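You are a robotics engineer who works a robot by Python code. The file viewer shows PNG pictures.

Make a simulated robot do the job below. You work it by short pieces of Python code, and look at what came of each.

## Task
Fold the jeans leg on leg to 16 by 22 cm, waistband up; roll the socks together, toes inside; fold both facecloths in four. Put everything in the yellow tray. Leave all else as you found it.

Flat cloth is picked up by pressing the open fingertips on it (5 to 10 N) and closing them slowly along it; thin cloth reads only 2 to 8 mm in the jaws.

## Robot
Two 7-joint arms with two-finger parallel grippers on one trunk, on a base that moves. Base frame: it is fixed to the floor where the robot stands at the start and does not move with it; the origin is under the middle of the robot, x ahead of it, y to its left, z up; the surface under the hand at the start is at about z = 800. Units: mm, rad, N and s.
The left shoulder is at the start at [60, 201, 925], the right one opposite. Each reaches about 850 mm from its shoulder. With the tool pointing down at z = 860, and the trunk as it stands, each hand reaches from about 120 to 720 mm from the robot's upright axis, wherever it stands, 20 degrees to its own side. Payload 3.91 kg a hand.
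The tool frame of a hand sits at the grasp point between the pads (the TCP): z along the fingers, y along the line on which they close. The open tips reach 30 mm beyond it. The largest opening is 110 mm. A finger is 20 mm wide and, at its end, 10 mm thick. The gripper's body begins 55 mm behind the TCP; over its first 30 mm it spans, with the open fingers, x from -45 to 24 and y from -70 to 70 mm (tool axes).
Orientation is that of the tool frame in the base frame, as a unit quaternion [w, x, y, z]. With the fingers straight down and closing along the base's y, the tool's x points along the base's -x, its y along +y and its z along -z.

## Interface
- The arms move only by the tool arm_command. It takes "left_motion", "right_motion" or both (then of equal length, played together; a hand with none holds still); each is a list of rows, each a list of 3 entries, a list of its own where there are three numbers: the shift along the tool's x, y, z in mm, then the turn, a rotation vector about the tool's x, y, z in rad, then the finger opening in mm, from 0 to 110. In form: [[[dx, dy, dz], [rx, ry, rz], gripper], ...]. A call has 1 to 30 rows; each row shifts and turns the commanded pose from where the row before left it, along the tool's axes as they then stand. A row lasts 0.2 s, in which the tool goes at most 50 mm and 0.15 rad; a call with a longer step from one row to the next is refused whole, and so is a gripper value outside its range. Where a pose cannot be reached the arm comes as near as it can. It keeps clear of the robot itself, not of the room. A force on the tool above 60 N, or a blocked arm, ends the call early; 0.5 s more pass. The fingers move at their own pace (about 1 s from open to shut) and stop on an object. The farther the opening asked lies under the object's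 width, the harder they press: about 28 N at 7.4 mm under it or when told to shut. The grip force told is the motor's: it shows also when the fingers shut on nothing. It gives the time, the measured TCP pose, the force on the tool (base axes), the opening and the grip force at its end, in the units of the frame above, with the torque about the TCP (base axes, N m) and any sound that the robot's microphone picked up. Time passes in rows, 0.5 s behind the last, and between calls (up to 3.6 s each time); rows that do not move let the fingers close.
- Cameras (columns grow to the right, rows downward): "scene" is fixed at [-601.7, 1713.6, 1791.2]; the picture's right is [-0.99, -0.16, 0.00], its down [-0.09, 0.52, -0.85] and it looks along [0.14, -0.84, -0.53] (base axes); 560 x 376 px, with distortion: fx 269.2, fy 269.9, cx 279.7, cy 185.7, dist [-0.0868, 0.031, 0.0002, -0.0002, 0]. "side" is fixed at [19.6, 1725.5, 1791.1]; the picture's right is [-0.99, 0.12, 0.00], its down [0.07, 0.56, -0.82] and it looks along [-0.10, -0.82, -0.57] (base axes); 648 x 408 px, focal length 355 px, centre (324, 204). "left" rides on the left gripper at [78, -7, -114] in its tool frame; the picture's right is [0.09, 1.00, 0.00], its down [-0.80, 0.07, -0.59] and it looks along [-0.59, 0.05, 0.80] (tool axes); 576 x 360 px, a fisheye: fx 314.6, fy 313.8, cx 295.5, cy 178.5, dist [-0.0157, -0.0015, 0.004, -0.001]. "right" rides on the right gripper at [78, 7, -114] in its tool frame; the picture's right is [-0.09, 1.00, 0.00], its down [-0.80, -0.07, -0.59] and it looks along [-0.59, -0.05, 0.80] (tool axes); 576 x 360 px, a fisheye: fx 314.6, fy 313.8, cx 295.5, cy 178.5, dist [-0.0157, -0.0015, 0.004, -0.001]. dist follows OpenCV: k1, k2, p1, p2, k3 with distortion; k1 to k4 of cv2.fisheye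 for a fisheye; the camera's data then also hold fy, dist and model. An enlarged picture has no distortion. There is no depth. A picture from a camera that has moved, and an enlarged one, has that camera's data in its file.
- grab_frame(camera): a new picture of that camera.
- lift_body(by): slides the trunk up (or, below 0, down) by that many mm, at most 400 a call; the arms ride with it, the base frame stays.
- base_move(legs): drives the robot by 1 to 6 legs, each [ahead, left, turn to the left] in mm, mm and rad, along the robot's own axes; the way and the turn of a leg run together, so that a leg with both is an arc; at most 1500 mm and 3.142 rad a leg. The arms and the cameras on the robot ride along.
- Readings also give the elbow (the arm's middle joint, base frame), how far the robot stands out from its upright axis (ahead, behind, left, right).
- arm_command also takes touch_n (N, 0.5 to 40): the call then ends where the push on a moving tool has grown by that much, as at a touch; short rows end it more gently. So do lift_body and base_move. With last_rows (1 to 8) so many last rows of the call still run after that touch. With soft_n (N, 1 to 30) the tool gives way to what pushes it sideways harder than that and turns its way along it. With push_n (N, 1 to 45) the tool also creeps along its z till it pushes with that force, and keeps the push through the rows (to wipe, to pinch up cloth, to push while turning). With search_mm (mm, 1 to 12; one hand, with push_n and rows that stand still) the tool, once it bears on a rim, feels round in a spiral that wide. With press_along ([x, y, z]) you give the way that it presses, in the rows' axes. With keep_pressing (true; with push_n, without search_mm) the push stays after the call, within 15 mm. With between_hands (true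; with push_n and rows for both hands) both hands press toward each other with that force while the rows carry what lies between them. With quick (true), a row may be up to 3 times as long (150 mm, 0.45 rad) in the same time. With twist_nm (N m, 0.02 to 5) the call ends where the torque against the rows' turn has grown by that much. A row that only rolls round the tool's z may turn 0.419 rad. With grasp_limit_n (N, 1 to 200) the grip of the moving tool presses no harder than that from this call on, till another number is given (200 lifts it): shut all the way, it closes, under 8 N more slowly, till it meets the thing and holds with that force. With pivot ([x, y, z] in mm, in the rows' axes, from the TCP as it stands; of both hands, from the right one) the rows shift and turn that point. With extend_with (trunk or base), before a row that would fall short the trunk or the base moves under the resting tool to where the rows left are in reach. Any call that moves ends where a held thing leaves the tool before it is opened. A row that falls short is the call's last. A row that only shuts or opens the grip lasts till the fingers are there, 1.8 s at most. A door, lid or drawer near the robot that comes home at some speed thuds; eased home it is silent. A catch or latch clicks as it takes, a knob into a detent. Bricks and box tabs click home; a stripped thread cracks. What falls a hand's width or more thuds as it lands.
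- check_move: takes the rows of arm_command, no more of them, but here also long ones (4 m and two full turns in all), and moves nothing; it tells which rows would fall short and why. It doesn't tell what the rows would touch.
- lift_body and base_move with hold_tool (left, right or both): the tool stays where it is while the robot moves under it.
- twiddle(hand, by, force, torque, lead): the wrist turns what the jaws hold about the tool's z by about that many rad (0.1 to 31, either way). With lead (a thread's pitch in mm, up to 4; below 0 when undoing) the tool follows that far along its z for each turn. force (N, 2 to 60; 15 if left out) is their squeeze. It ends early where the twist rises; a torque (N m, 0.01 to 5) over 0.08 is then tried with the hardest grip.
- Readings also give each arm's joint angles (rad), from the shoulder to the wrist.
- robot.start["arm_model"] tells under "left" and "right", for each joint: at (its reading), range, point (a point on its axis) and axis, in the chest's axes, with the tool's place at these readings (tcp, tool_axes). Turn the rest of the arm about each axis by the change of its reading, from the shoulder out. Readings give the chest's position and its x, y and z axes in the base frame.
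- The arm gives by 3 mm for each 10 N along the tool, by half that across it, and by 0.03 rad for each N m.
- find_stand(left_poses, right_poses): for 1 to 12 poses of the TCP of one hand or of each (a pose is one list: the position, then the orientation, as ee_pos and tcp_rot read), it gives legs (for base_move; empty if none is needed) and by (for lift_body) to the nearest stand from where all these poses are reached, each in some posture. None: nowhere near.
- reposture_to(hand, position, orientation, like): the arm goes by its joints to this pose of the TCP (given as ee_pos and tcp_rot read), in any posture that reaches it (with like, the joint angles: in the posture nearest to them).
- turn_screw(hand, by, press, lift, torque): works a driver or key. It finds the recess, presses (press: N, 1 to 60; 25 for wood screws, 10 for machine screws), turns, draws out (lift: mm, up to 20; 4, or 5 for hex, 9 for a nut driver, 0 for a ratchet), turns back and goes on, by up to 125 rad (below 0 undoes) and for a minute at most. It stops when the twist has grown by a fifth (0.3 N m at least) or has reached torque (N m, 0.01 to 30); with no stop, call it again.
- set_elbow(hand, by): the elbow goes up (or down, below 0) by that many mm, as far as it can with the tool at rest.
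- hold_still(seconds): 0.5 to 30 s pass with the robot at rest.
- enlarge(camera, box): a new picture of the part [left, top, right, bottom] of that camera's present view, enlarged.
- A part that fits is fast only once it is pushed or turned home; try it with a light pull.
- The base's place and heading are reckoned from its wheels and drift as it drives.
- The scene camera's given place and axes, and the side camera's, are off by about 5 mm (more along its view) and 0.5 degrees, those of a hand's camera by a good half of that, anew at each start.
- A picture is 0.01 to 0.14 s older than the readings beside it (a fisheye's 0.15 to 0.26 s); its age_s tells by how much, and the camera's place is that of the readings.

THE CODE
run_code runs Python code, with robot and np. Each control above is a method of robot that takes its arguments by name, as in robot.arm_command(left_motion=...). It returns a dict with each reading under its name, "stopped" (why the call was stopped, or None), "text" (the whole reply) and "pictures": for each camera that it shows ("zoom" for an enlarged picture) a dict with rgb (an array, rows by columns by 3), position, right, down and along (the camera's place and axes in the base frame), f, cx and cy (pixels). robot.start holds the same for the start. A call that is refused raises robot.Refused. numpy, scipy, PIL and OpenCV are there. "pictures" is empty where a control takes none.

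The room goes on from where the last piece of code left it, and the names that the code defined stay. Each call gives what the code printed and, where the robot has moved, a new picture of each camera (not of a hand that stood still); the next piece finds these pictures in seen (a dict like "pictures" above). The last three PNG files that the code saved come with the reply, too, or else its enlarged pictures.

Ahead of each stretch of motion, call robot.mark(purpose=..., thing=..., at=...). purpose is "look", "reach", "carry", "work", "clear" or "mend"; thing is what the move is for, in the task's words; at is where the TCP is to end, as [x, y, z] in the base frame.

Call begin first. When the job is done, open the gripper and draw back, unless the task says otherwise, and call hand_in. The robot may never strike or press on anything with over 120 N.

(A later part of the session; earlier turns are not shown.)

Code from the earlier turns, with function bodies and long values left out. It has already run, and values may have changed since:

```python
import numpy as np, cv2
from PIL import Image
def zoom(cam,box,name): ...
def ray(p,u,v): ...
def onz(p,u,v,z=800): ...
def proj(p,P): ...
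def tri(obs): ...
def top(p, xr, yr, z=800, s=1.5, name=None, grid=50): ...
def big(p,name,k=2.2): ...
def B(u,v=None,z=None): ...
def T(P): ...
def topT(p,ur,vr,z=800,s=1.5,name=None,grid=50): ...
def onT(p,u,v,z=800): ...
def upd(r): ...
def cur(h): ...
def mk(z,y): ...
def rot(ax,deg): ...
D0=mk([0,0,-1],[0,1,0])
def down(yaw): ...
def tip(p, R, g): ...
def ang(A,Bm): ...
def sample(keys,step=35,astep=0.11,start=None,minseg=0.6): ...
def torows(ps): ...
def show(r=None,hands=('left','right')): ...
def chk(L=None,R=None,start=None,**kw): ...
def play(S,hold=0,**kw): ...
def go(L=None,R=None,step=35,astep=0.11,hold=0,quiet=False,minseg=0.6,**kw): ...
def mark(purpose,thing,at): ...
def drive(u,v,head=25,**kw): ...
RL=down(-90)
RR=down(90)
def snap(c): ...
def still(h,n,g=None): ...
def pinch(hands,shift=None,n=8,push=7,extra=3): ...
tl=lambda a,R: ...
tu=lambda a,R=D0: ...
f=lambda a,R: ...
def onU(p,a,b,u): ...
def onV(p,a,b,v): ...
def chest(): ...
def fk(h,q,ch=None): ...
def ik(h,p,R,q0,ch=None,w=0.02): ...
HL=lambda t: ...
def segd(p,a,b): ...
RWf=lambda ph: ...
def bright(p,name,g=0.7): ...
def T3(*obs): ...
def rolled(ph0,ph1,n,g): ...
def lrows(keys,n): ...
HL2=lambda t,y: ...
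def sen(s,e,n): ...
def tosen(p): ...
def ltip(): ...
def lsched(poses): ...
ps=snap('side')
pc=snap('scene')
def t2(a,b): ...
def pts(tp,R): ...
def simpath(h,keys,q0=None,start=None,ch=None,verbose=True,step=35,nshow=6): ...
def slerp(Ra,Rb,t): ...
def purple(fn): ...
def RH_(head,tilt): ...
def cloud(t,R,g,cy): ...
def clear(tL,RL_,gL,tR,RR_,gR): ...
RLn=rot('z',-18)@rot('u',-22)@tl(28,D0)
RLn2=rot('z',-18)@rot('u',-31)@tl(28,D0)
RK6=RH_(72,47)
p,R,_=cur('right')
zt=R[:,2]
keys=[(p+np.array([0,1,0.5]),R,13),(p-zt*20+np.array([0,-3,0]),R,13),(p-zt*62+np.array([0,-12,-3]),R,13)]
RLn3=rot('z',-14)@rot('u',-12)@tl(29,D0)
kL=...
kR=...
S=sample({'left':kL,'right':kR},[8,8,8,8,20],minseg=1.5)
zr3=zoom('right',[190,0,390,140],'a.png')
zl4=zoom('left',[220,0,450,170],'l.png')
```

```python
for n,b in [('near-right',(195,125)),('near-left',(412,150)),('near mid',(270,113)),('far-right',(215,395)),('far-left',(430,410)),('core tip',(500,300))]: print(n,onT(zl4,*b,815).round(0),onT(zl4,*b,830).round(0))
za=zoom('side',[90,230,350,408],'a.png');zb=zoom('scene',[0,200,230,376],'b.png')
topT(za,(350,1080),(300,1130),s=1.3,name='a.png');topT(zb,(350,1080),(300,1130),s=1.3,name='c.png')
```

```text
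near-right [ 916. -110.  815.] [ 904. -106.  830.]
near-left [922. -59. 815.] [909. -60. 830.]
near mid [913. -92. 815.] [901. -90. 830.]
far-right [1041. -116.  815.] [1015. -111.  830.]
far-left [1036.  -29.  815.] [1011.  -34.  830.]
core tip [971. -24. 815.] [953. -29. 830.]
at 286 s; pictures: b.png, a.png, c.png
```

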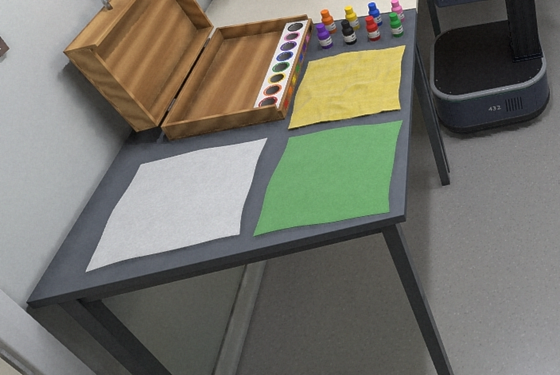

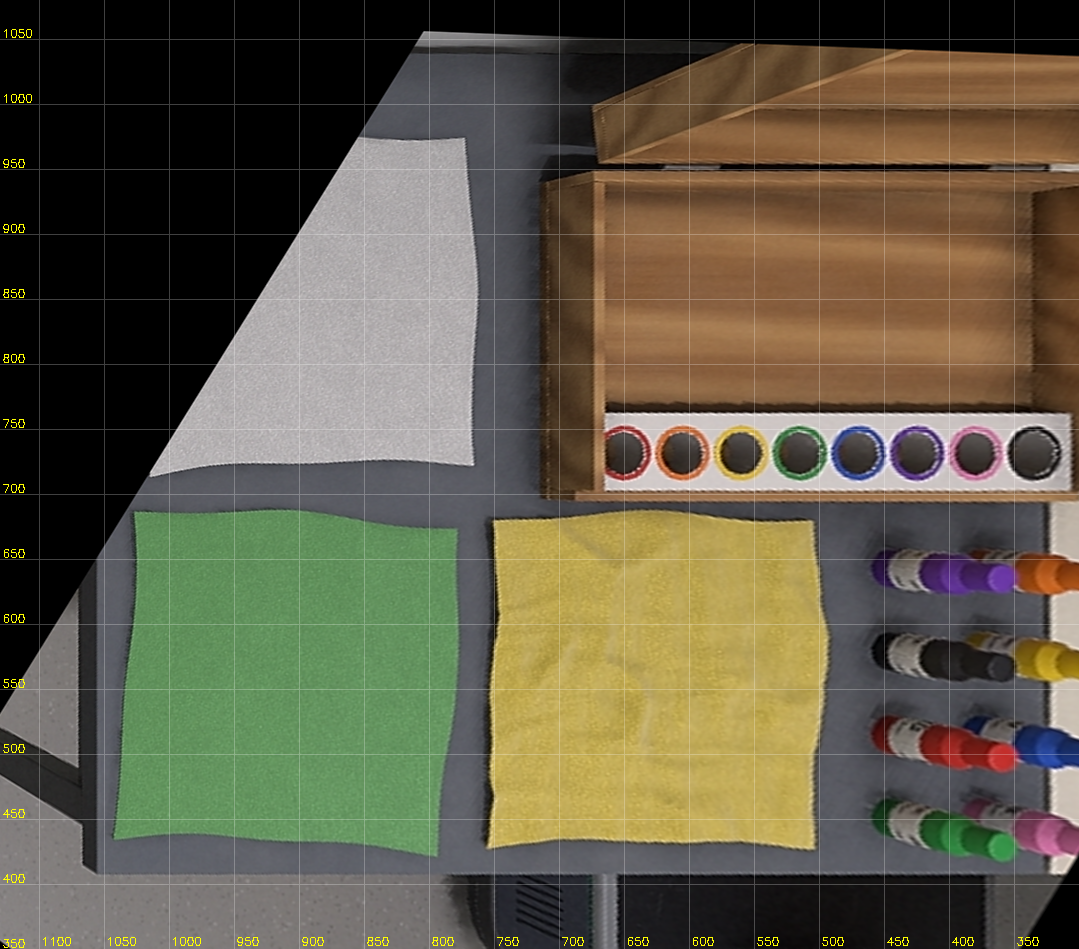

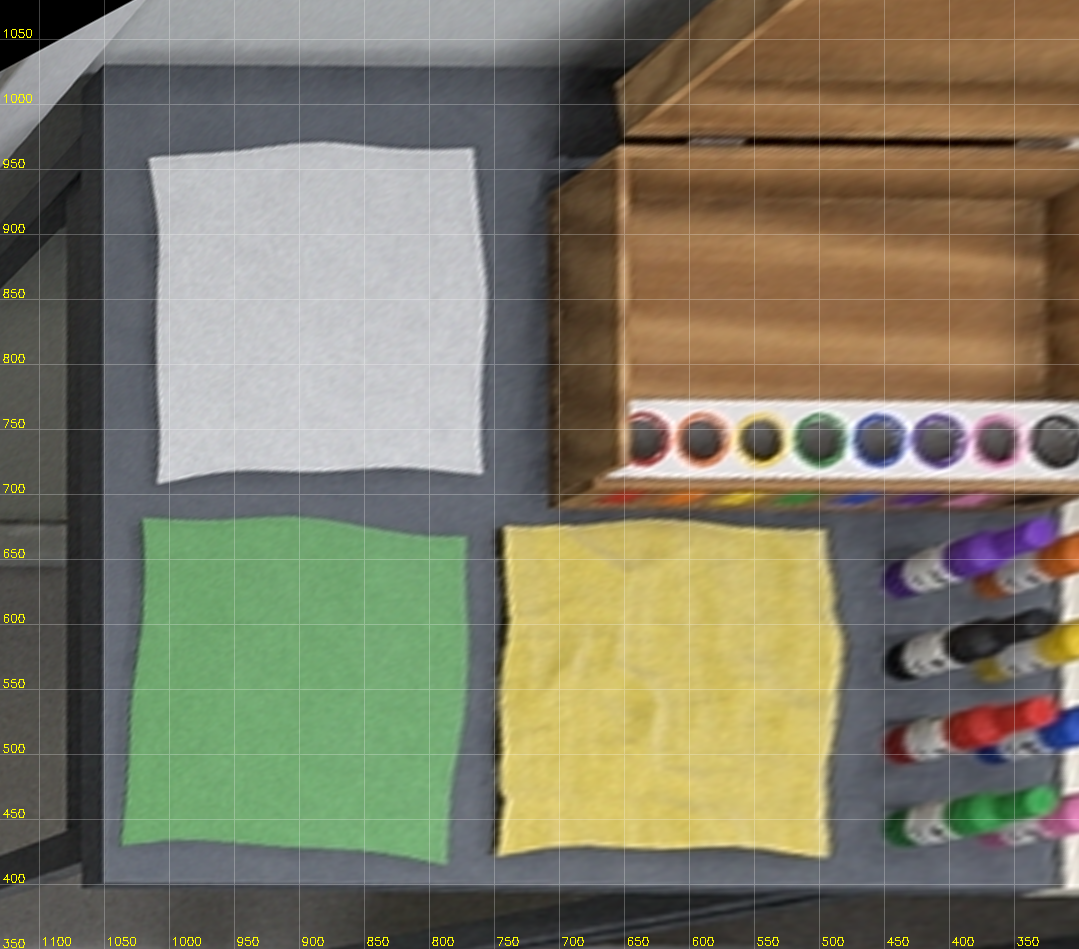

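```python
c=proj(ps,B(690,765,800));print(c)
z1=zoom('side',[int(c[0]-54),int(c[1]-34),int(c[0]+54),int(c[1]+34)],'a.png')
c=proj(pc,B(690,765,800));print(c)
z2=zoom('scene',[int(c[0]-46),int(c[1]-31),int(c[0]+46),int(c[1]+31)],'b.png')
Image.open('pics/023_zoom.png').save('c.png')
```

```text
[209.1 334.5]
[120.  265.7]
at 286 s; pictures: a.png, b.png, c.png
```

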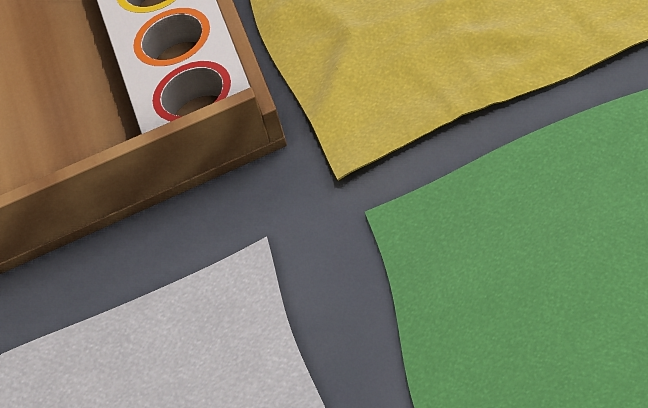

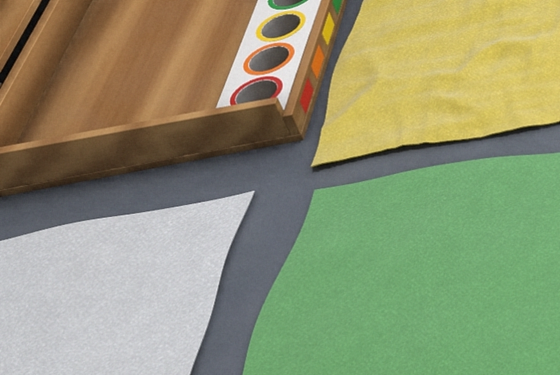

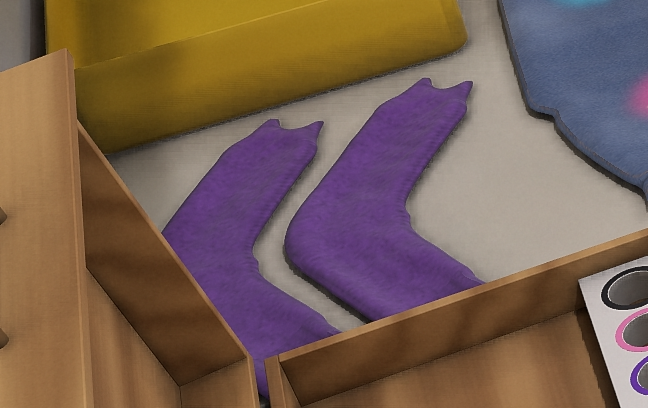

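```python
pr=snap('right');pl=snap('left')
im=topT(pr,(770,1060),(-260,10),z=806,s=3,name=None,grid=25);Image.fromarray((255*(im/255.)**0.6).astype(np.uint8)).save('a.png')
im=topT(pr,(770,1060),(-260,10),z=878,s=3,name=None,grid=25);Image.fromarray((255*(im/255.)**0.6).astype(np.uint8)).save('b.png')
```

```text
at 286 s; pictures: a.png, b.png
```

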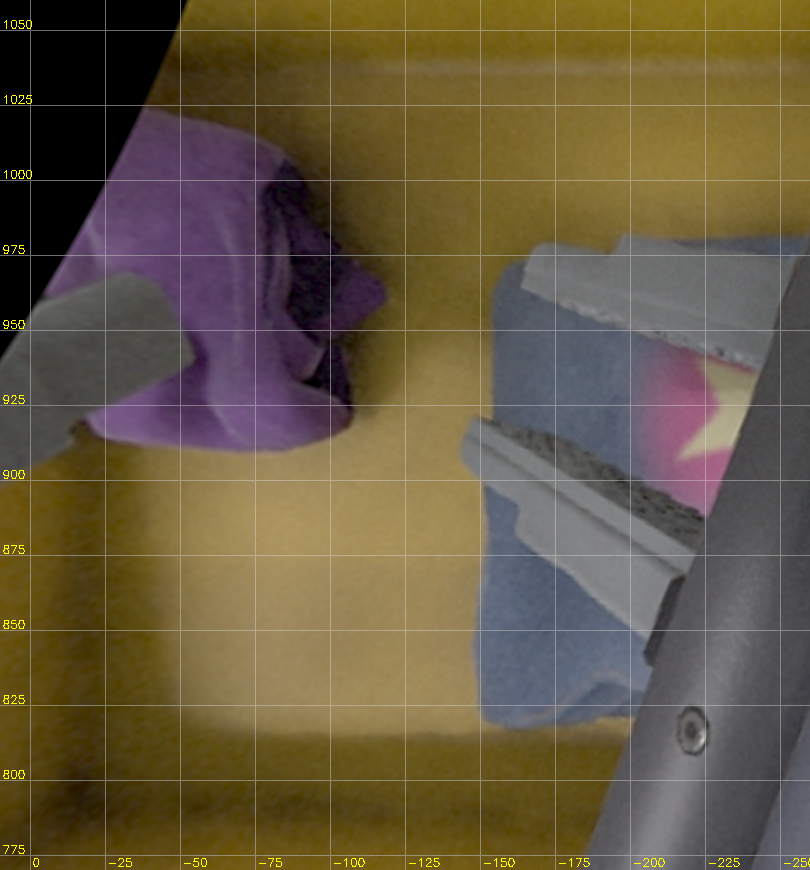

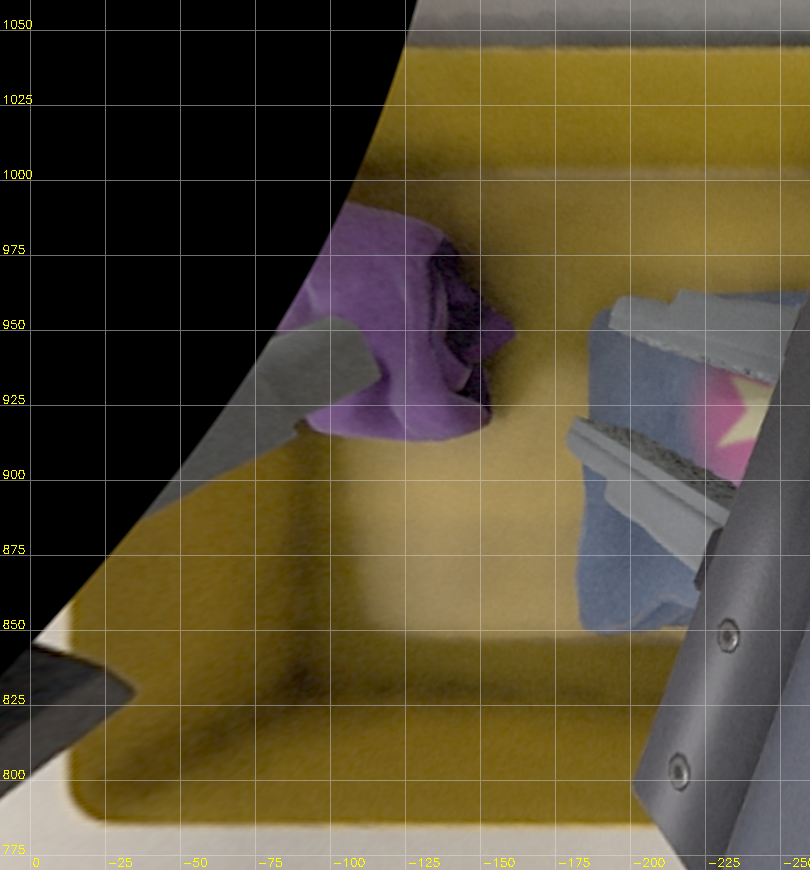

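```python
RN=rot('z',-4)@tl(20,D0)
def rimclear(t,R,g,cy):
    a=cloud(t,R,g,cy);out=[]
    for w in [a[(a[:,0]>783)&(a[:,0]<795)&(a[:,1]<-10)&(a[:,1]>-402)],a[(a[:,1]>-22)&(a[:,1]<-11)&(a[:,0]>783)]]: out.append(round(w[:,2].min()) if len(w) else None)
    w=a[(a[:,0]>795)&(a[:,0]<862)&(a[:,1]<230)&(a[:,1]>-365)];out.append(round(w[:,2].max()) if len(w) else None)
    return out
kL=[tip((900,-90,872),rot('z',-7)@tl(27,D0),22),tip((890,-84,835),RN,22),tip((897,-84,817),RN,22),tip((926,-84,816),RN,22)]
kR=[tip((870,-225,925),RH_(58,50),30),tip((790,-245,945),RH_(45,45),36),tip((740,-255,945),slerp(RH_(45,45),D0,.25),40),tip((700,-260,940),slerp(RH_(45,45),D0,.5),42)]
S=sample({'left':kL,'right':kR},[22,18,12,8],minseg=1)
SR=sample({'right':kR})
for (p,R,g),(p2,R2,g2) in list(zip(S['left'],S['right']))[::2]:
    t=p+30*R[:,2];t2_=p2+30*R2[:,2];print(t.round(0),rimclear(t,R,g,-7),t2_.round(0),rimclear(t2_,R2,g2,7),clear(t,R,g,t2_,R2,g2)[0])
```

```text
[ 948. -104.  885.] [936, 930, 1143] [ 934. -202.  891.] [None, None, 1106] 63
[915. -96. 879.] [956, 935, 1145] [ 899. -216.  912.] [932, None, 1118] 61
[899. -90. 871.] [963, 936, 1141] [ 865. -226.  927.] [947, None, 1119] 54
[894. -86. 855.] [953, 923, 1130] [ 829. -235.  937.] [942, None, 1132] 63
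[891. -84. 839.] [942, 910, 1117] [ 798. -243.  944.] [943, None, 1116] 72
[890. -84. 829.] [934, 901, 1108] [ 776. -248.  945.] [940, None, 1057] 87
[893. -84. 821.] [926, 893, 1100] [ 758. -252.  946.] [948, None, 1034] 105
[896. -84. 817.] [919, 889, 1096] [ 743. -255.  945.] [1018, None, None] 110
[902. -84. 817.] [918, 888, 1095] [ 727. -256.  944.] [None, None, None] 115
[913. -84. 816.] [915, 888, 1095] [ 713. -258.  942.] [None, None, None] 127
[926. -84. 816.] [909, 888, 1090] [ 700. -260.  940.] [None, None, None] 140
at 286 s; pictures: none, as the robot has not moved
```

```python
kL=[tip((898,-90,862),rot('z',-7)@tl(29,D0),22),tip((889,-84,832),RN,22),tip((897,-84,817),RN,22),tip((927,-84,816),RN,22)]
mark('work','socks',kL[-1][0])
r=go(L=kL,R=kR,step=[24,20,14,10],minseg=1)
zl4=zoom('left',[190,20,450,220],'l.png');bright(zl4,'l.png',0.5)
```

```text
t 290.5 stopped None
  left tip [926.6 -84.2 815.7] z [0.34, -0.02, -0.94] y [0.07, 1.0, 0.0] F [ 0.5 -0.4 -0.3] w 20.8 gf 0.0 elbow [ 579.1   75.3 1099. ] q [-0.37, 1.12, 0.08, 0.81, -0.58, 1.06, 0.52]
  right tip [ 700.4 -259.7  939.6] z [0.08, 0.44, -0.89] y [0.89, 0.37, 0.26] F [-0.2 -1.   0.4] w 41.8 gf 0.0 elbow [ 412. -522. 1121.] q [0.96, 0.65, 1.46, 1.59, -0.59, 1.36, 1.65]
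at 291 s; pictures: scene, right, left, side, l.png
```

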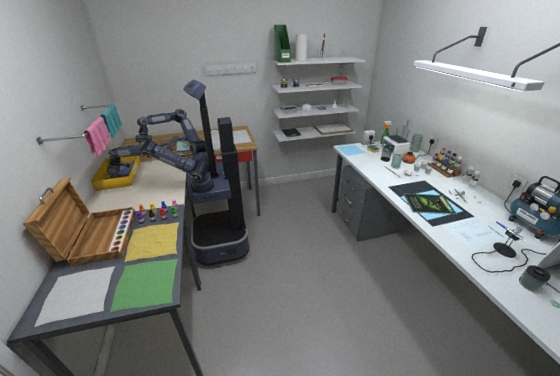

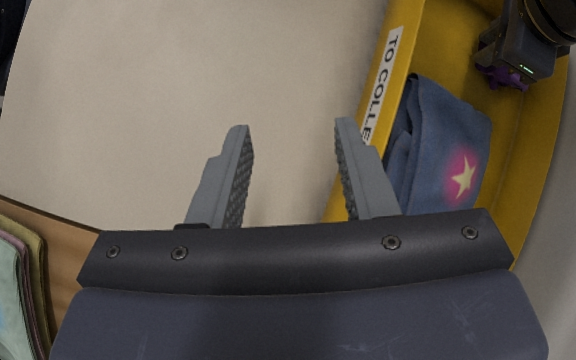

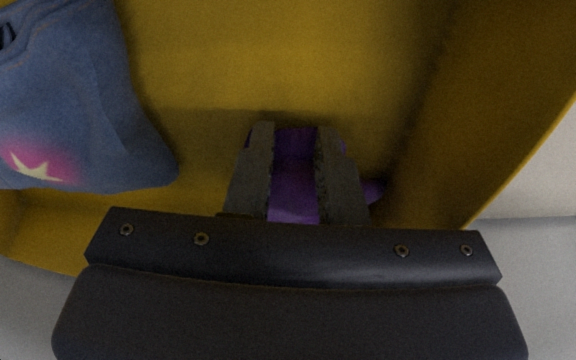

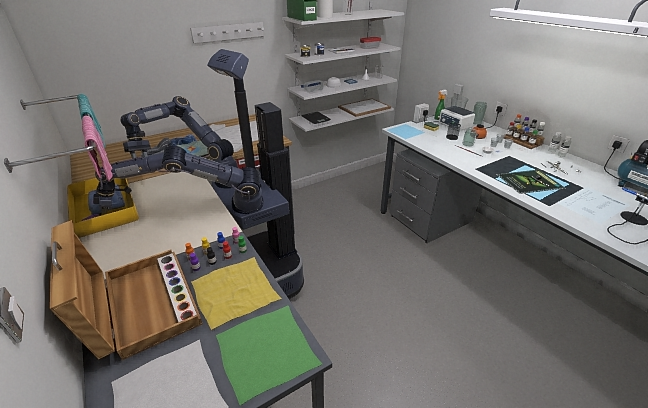

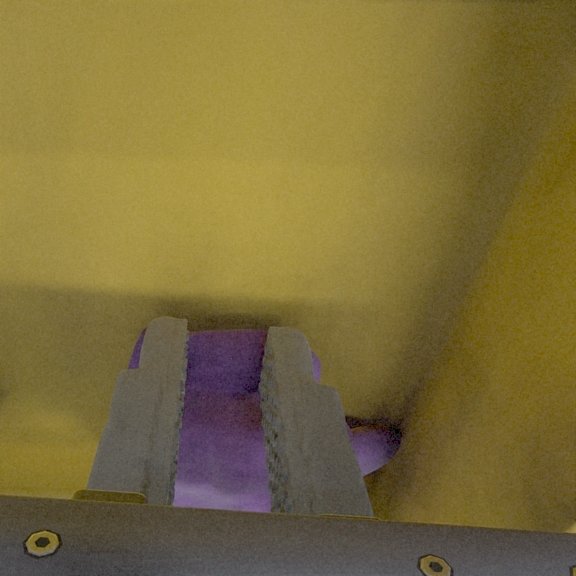

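```python
kL=[tip((903,-84,826),rot('z',-4)@tl(22,D0),22),tip((872,-80,885),rot('z',-8)@tl(38,D0),30)]
pR,RRc,_=cur('right')
kR=[tip((695,-250,938),slerp(RRc,D0,.4),42),tip((688,-235,935),D0,42)]
S=sample({'left':kL,'right':kR},[14,28],minseg=1)
print([rimclear(p+30*R[:,2],R,g,-7) for p,R,g in S['left']])
mark('clear','socks',kL[-1][0])
r=go(L=kL,R=kR,step=[14,28],minseg=1)
zl4=zoom('left',[200,40,420,220],'l.png');bright(zl4,'l.png',0.5)
```

```text
[[908, 888, 1090], [911, 888, 1090], [912, 889, 1096], [917, 891, 1098], [922, 894, 1100], [924, 896, 1103], [927, 899, 1105], [933, 902, 1108], [936, 907, 1111], [934, 913, 1094], [940, 921, 1078], [937, 929, 1064], [937, 937, 1062]]
t 293.5 stopped None
  left tip [872.9 -78.6 885.2] z [0.61, -0.09, -0.79] y [0.14, 0.99, -0.0] F [ 0.9 -0.7 -0.1] w 29.8 gf 0.1 elbow [ 492.8  105.6 1198. ] q [-0.53, 0.74, -0.08, 1.42, -0.79, 0.6, 0.81]
  right tip [ 688.1 -234.7  935.2] z [-0.0, 0.0, -1.0] y [-0.0, 1.0, 0.0] F [-0.2 -1.   0.2] w 41.8 gf 0.0 elbow [ 490.7 -471.6 1116. ] q [0.55, 0.75, 1.42, 1.55, -0.96, 1.75, 0.88]
at 294 s; pictures: scene, right, left, side, l.png
```

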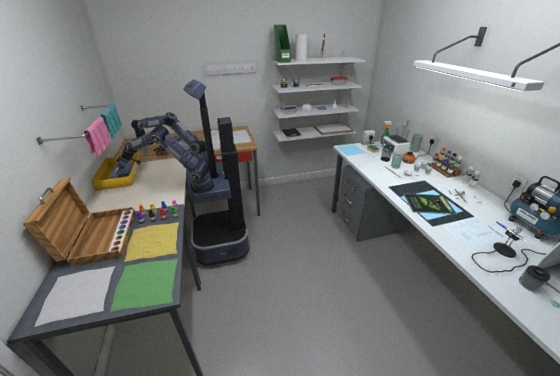

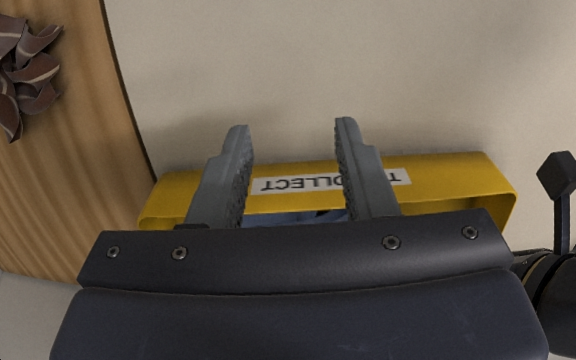

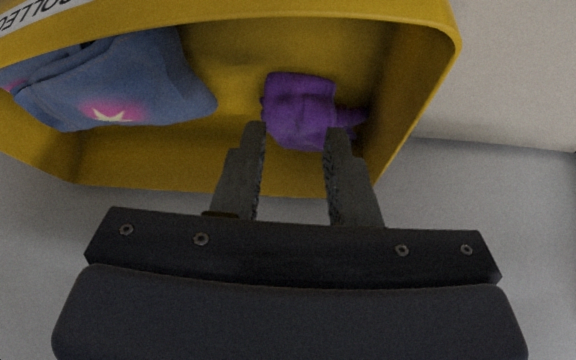

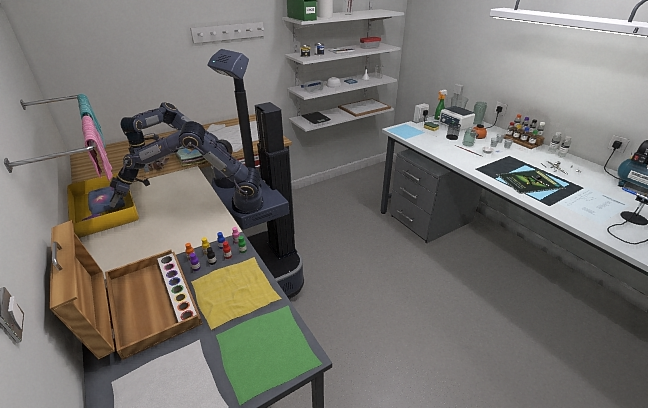

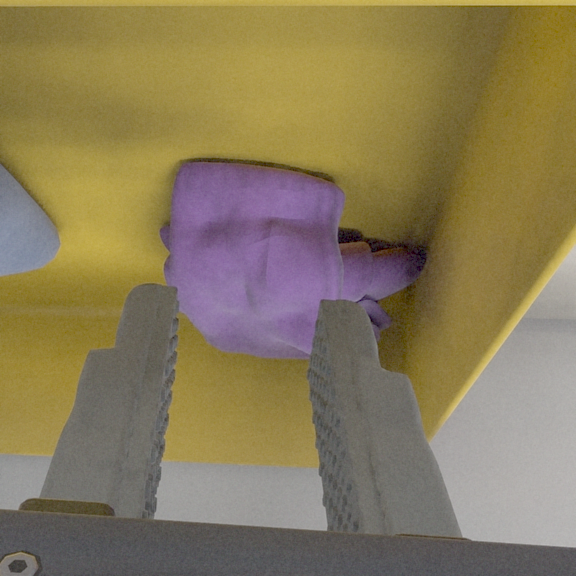

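```python
for b in [(180,162),(260,165),(340,188),(250,225)]: print(b,onT(zl4,*b,808).round(0),onT(zl4,*b,820).round(0),onT(zl4,*b,835).round(0))
z5=zoom('left',[250,55,375,160],'l.png');bright(z5,'l.png',0.5)
zr5=snap('right')
```

```text
(180, 162) [ 922. -109.  808.] [ 905. -105.  820.] [ 884. -100.  835.]
(260, 165) [924. -83. 808.] [906. -82. 820.] [885. -80. 835.]
(340, 188) [936. -57. 808.] [918. -58. 820.] [895. -59. 835.]
(250, 225) [960. -89. 808.] [940. -87. 820.] [914. -84. 835.]
at 294 s; pictures: l.png
```

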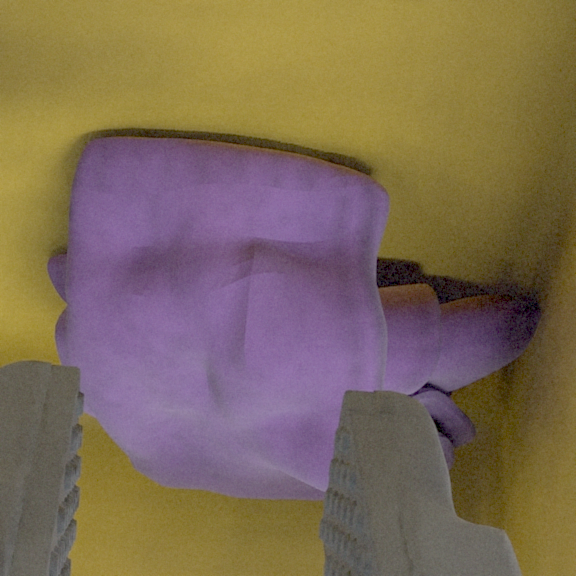

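```python
kL=[tip((790,-35,925),rot('z',-35)@tl(30,D0),36),tip((690,45,930),RL,42)]
kR=[tip((688,-215,932),down(42),42),tip((690,-190,930),RR,42)]
S=sample({'left':kL,'right':kR})
print([rimclear(p+30*R[:,2],R,g,-7) for p,R,g in S['left']])
print([clear(p+30*R[:,2],R,g,p2+30*R2[:,2],R2,g2)[0] for (p,R,g),(p2,R2,g2) in zip(S['left'],S['right'])])
mark('reach','facecloths',(660,900,840))
r=go(L=kL,R=kR)
print(r['stands out'])
```

```text
[[937, 937, 1061], [946, 947, 1061], [946, 950, 1070], [934, 921, 1068], [924, 925, 1065], [914, 914, 1071], [920, 918, 1075], [920, 920, 1078], [926, 926, 1082], [930, 932, 1085], [None, None, 1087], [None, None, 1089], [None, None, 1073], [None, None, None], [None, None, None], [None, None, None], [None, None, None], [None, None, None]]
[48, 44, 45, 50, 55, 62, 68, 74, 76, 78, 80, 84, 90, 97, 107, 118, 131, 145]
t 298.0 stopped None
  left tip [689.4  43.8 930.1] z [-0.0, 0.0, -1.0] y [1.0, 0.0, -0.0] F [ 0.5 -0.9  0. ] w 41.8 gf 0.1 elbow [ 440.3  227.2 1215. ] q [-0.05, 0.44, 0.48, 1.53, -0.51, 1.42, -0.93]
  right tip [ 689.5 -190.6  929.5] z [-0.0, -0.0, -1.0] y [-1.0, -0.0, 0.0] F [-0.2 -0.9  0.2] w 41.8 gf 0.0 elbow [ 515.9 -445.8 1113. ] q [0.42, 0.8, 1.36, 1.53, -0.98, 1.74, -0.6]
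[510.0, 290.0, 380.0, 450.0]
at 298 s; pictures: scene, right, left, side
```

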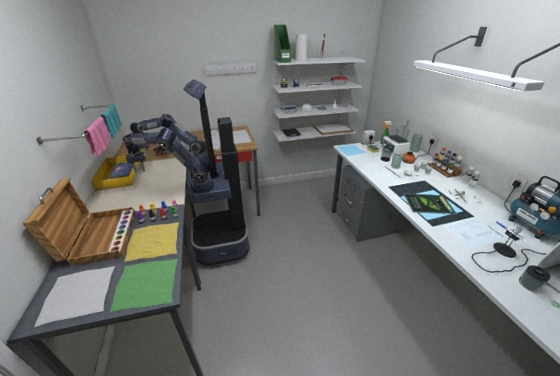

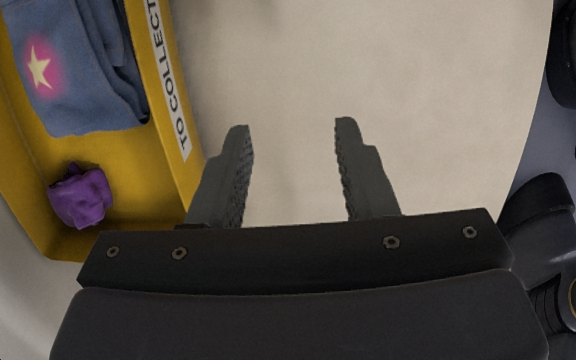

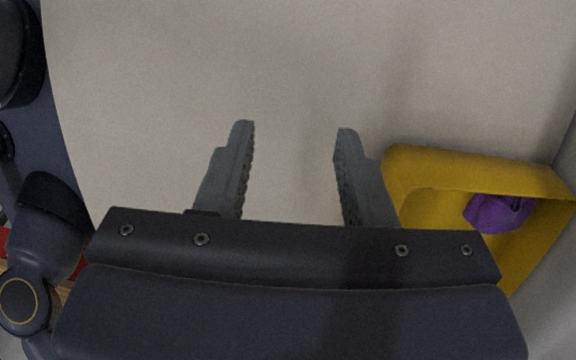

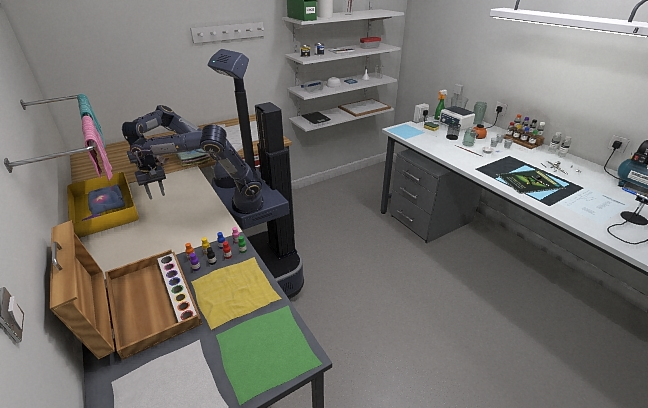

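```python
za=zoom('right',[35,150,125,240],'a.png');bright(za,'a.png',0.55)
zb=zoom('left',[455,165,545,255],'b.png');bright(zb,'b.png',0.55)
```

```text
at 298 s; pictures: a.png, b.png
```

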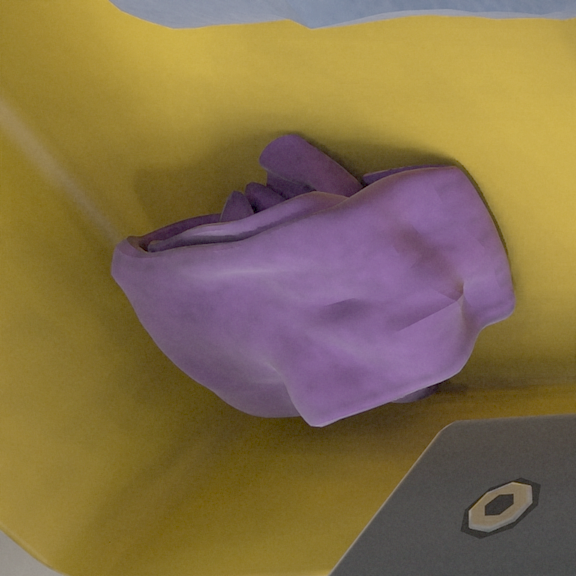

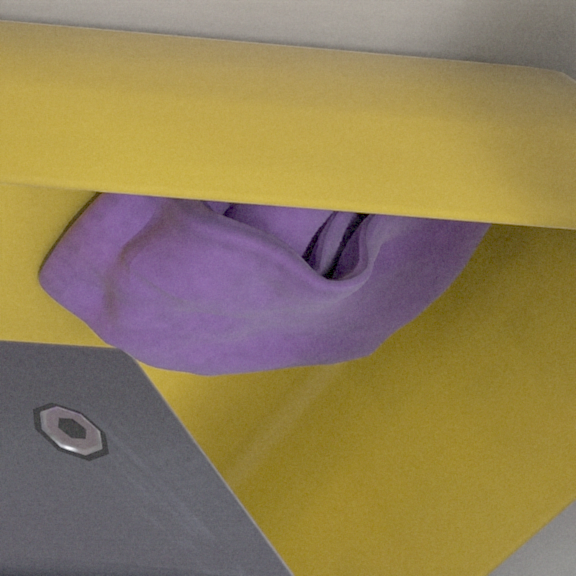

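```python
mark('reach','facecloths',(475,900,960))
r=upd(robot.base_move(legs=[[-130.,90.,0.],[-86.,882.,0.]]))
x,y,th=r['robot x, y, heading'];print(T([x,y,0]),np.degrees(th));show(r)
pl=snap('left');pr=snap('right')
big(pl,'l.png',2);big(pr,'r.png',2)
```

```text
[ 21.2 922.    0. ] 24.579889411112315
t 303.7 stopped None
  left tip [ 475.  1037.7  929.5] z [-0.0, 0.0, -1.0] y [1.0, -0.01, -0.0] F [ 0.7 -0.4  0.1] w 41.8 gf 0.1 elbow [ 226.1 1223.1 1214. ] q [-0.05, 0.44, 0.47, 1.53, -0.51, 1.41, -0.93]
  right tip [473.4 803.3 928.8] z [-0.0, 0.0, -1.0] y [-1.0, 0.0, 0.0] F [ 0.2 -0.8  0.3] w 41.8 gf 0.1 elbow [ 298.2  549.5 1113. ] q [0.41, 0.8, 1.36, 1.53, -0.98, 1.74, -0.6]
at 304 s; pictures: scene, right, left, side, l.png, r.png
```

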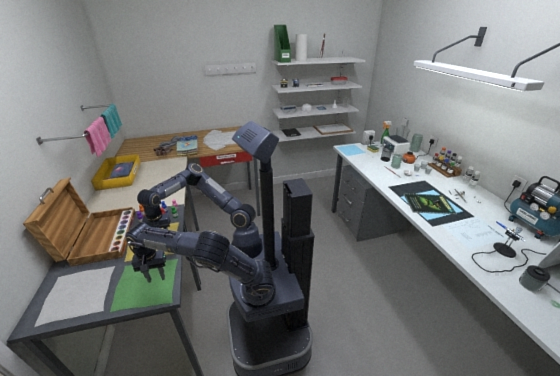

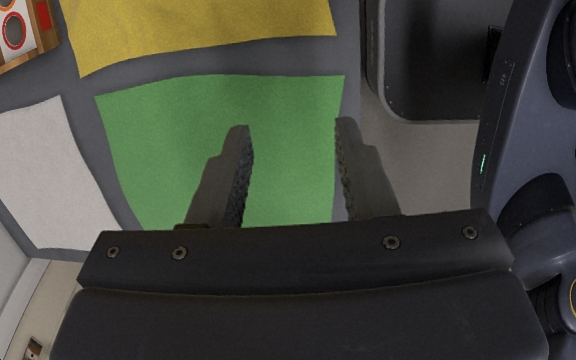

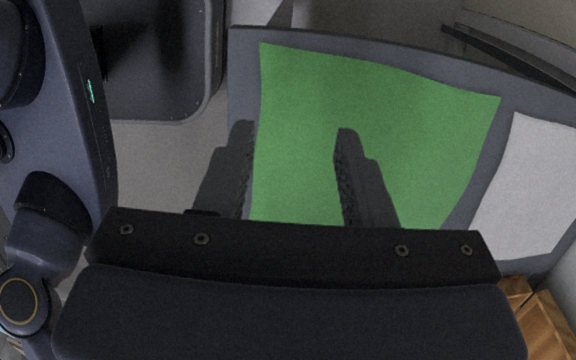

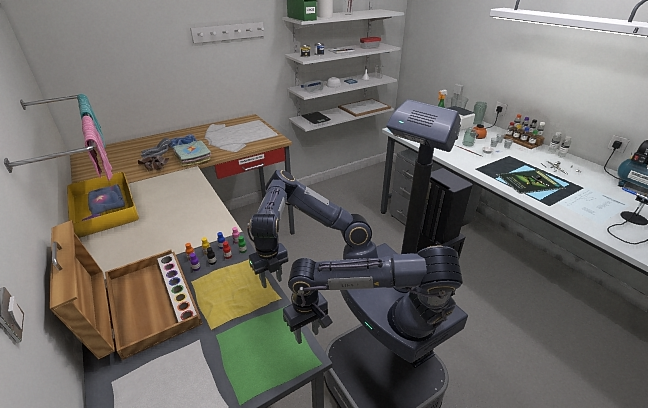

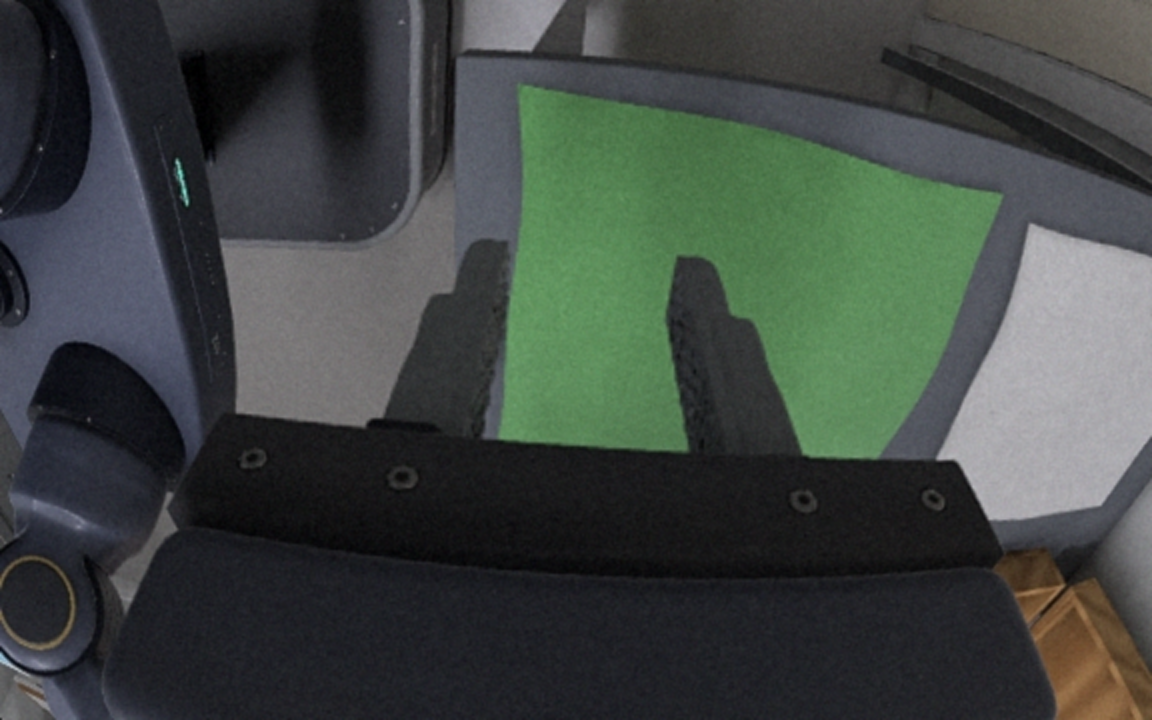

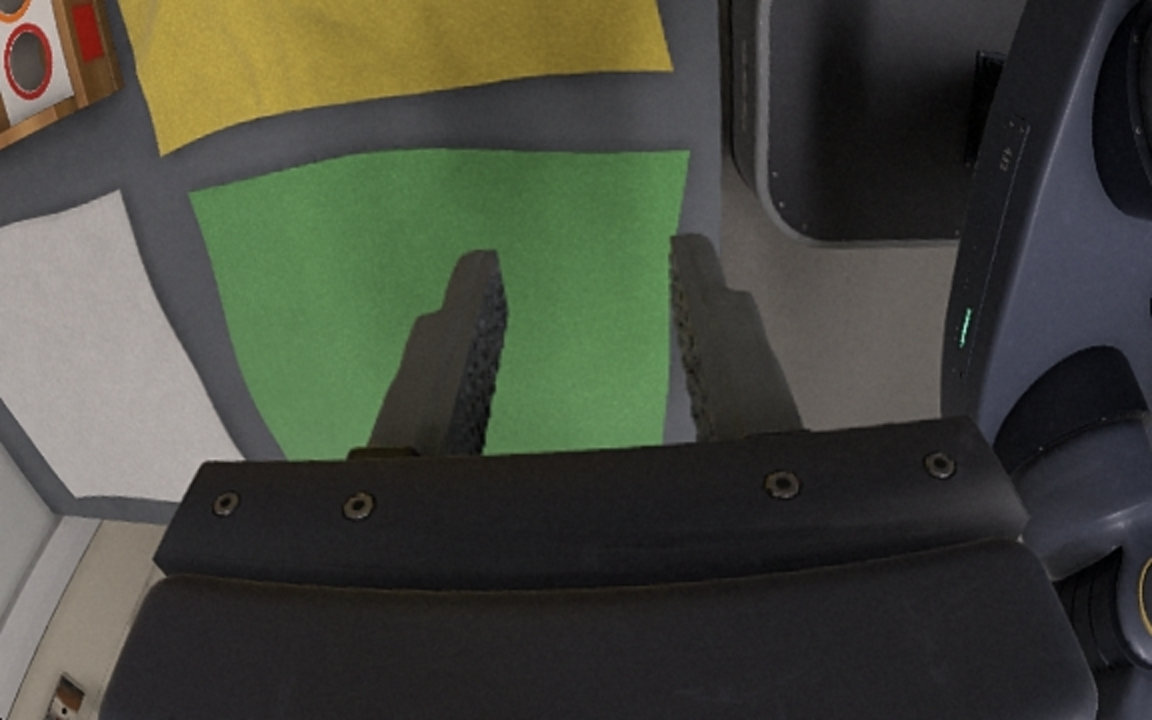

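```python
for n,p,b in [('g near-left',pl,(518,85)),('g far-left',pl,(1002,194)),('w near-left',pl,(1029,224)),('table corner',pl,(457,57)),('g near-right',pr,(689,151)),('g far-right',pr,(189,193)),('w near-right',pr,(121,190)),('y far-left',pr,(161,156)),('y near-left',pr,(672,71)),('w far-left',pr,(75,497))]:
    print(n,onT(p,b[0]/2-.25,b[1]/2-.25,801).round(0))
def mosaic(ur,vr,z=801,s=2.5,name='a.png',vs=None,grid=25):
    a=topT(snap('left'),ur,vr,z,s,None,grid);b=topT(snap('right'),ur,vr,z,s,None,grid)
    k=int((vr[1]-(vs if vs is not None else np.mean(vr)))*s);a[:,k:]=b[:,k:];a[:,:30]=a[:,:30]
    Image.fromarray((255*(a/255.)**0.75).astype(np.uint8)).save(name)
mosaic((380,760),(720,1090))
```

```text
g near-left [ 441. 1058.  801.]
g far-left [ 691. 1041.  801.]
w near-left [ 718. 1028.  801.]
table corner [ 414. 1070.  801.]
g near-right [430. 814. 801.]
g far-right [685. 798. 801.]
w near-right [733. 785. 801.]
y far-left [695. 774. 801.]
y near-left [436. 777. 801.]
w far-left [ 982. 1042.  801.]
at 304 s; pictures: a.png
```

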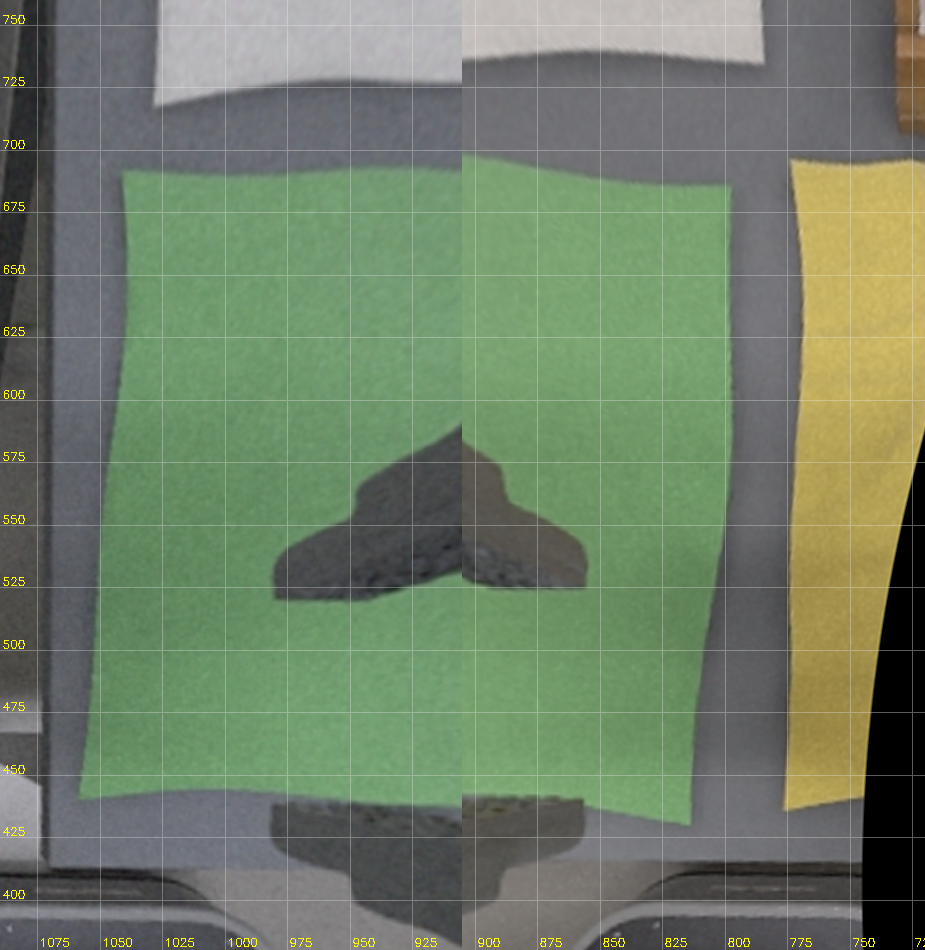

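```python
RLg=rot('z',-2)@RL;RRg=rot('z',-2)@RR
tL=np.array([664,1017,811.]);tR=np.array([658,823,811.])
kL=[tip(tL+[-40,3,55],RLg,42),tip(tL,RLg,42)];kR=[tip(tR+[-40,-3,55],RRg,42),tip(tR,RRg,42)]
chk(L=kL,R=kR)
mark('reach','green facecloth',(661,920,832))
r=go(L=kL,R=kR,step=[40,22])
r=upd(robot.arm_command(left_motion=still('left',6),right_motion=still('right',6),push_n=7));show(r)
za=zoom('left',[170,40,430,220],'a.png');zb=zoom('right',[160,40,420,220],'b.png')
```

```text
7 rows: every row is in reach
t 305.8 stopped None
  left tip [ 663.8 1016.8  810.8] z [0.0, -0.0, -1.0] y [1.0, -0.03, 0.0] F [ 0.2 -0.8 -0.3] w 41.8 gf 0.1 elbow [ 378.9 1148.5 1083. ] q [-0.1, 1.09, 0.37, 0.77, -0.66, 1.45, -1.17]
  right tip [658.4 823.3 811. ] z [-0.0, -0.0, -1.0] y [-1.0, 0.03, 0.0] F [-0.8 -1.   0.5] w 41.8 gf 0.1 elbow [ 394.6  654.6 1019. ] q [0.1, 1.24, 1.06, 0.8, -1.27, 1.66, -0.96]
t 307.1 stopped None
  left tip [ 664.2 1017.4  800.3] z [0.0, -0.0, -1.0] y [1.0, -0.03, 0.0] F [ 1.1 -1.6  7.8] w 41.6 gf 0.1 elbow [ 381.1 1148.5 1079. ] q [-0.1, 1.1, 0.36, 0.78, -0.66, 1.43, -1.17]
  right tip [658.1 823.4 799.9] z [0.0, 0.0, -1.0] y [-1.0, 0.03, 0.0] F [ 0.9 -1.9  8.9] w 41.5 gf 0.0 elbow [ 395.6  651.9 1015. ] q [0.11, 1.25, 1.05, 0.81, -1.27, 1.64, -0.96]
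at 307 s; pictures: scene, right, left, side, a.png, b.png
```

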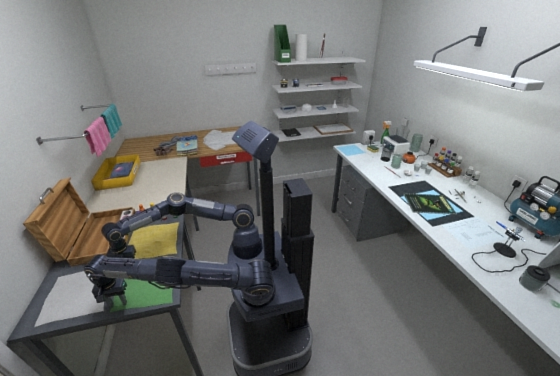

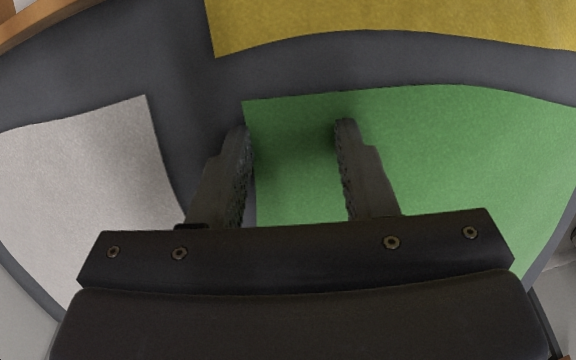

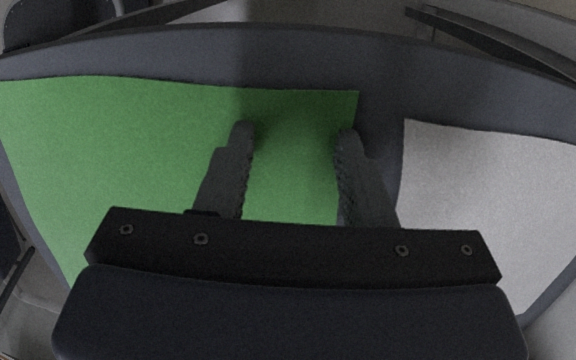

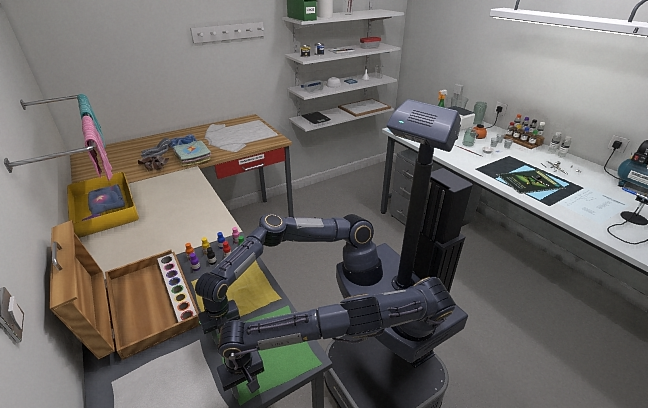

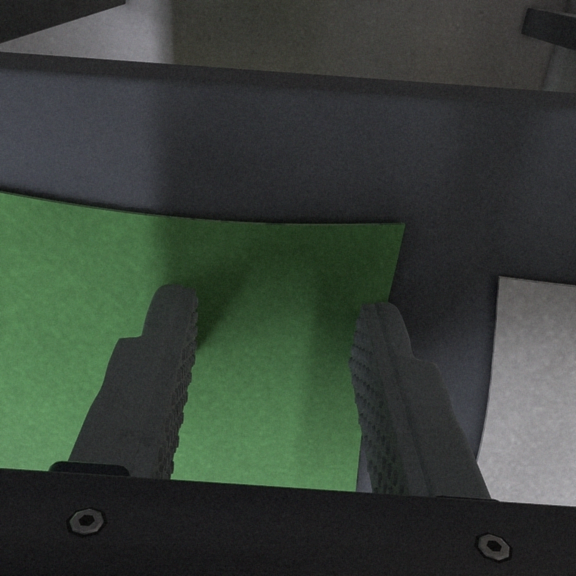

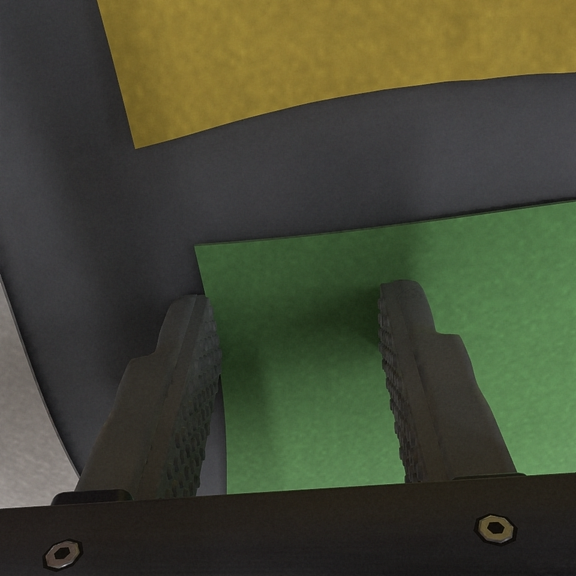

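```python
mark('work','green facecloth',(647,920,830))
r=pinch(['left','right'],{'left':(-14,0,0),'right':(-14,0,0)})
za=zoom('left',[170,40,430,220],'a.png');zb=zoom('right',[160,40,420,220],'b.png')
```

```text
t 309.5 stopped None
  left tip [ 651.  1017.6  800.3] z [0.0, 0.0, -1.0] y [1.0, -0.03, 0.0] F [ 0.  -0.2  7.3] w 0.0 gf 21.9 elbow [ 374.2 1157.3 1091. ] q [-0.09, 1.05, 0.36, 0.88, -0.66, 1.39, -1.13]
  right tip [645.  823.8 799.9] z [0.01, 0.0, -1.0] y [-1.0, 0.03, -0.01] F [2.3 0.6 6.4] w 0.0 gf 21.9 elbow [ 390.6  638.8 1020. ] q [0.14, 1.22, 1.06, 0.92, -1.26, 1.62, -0.9]
at 310 s; pictures: scene, right, left, side, a.png, b.png
```

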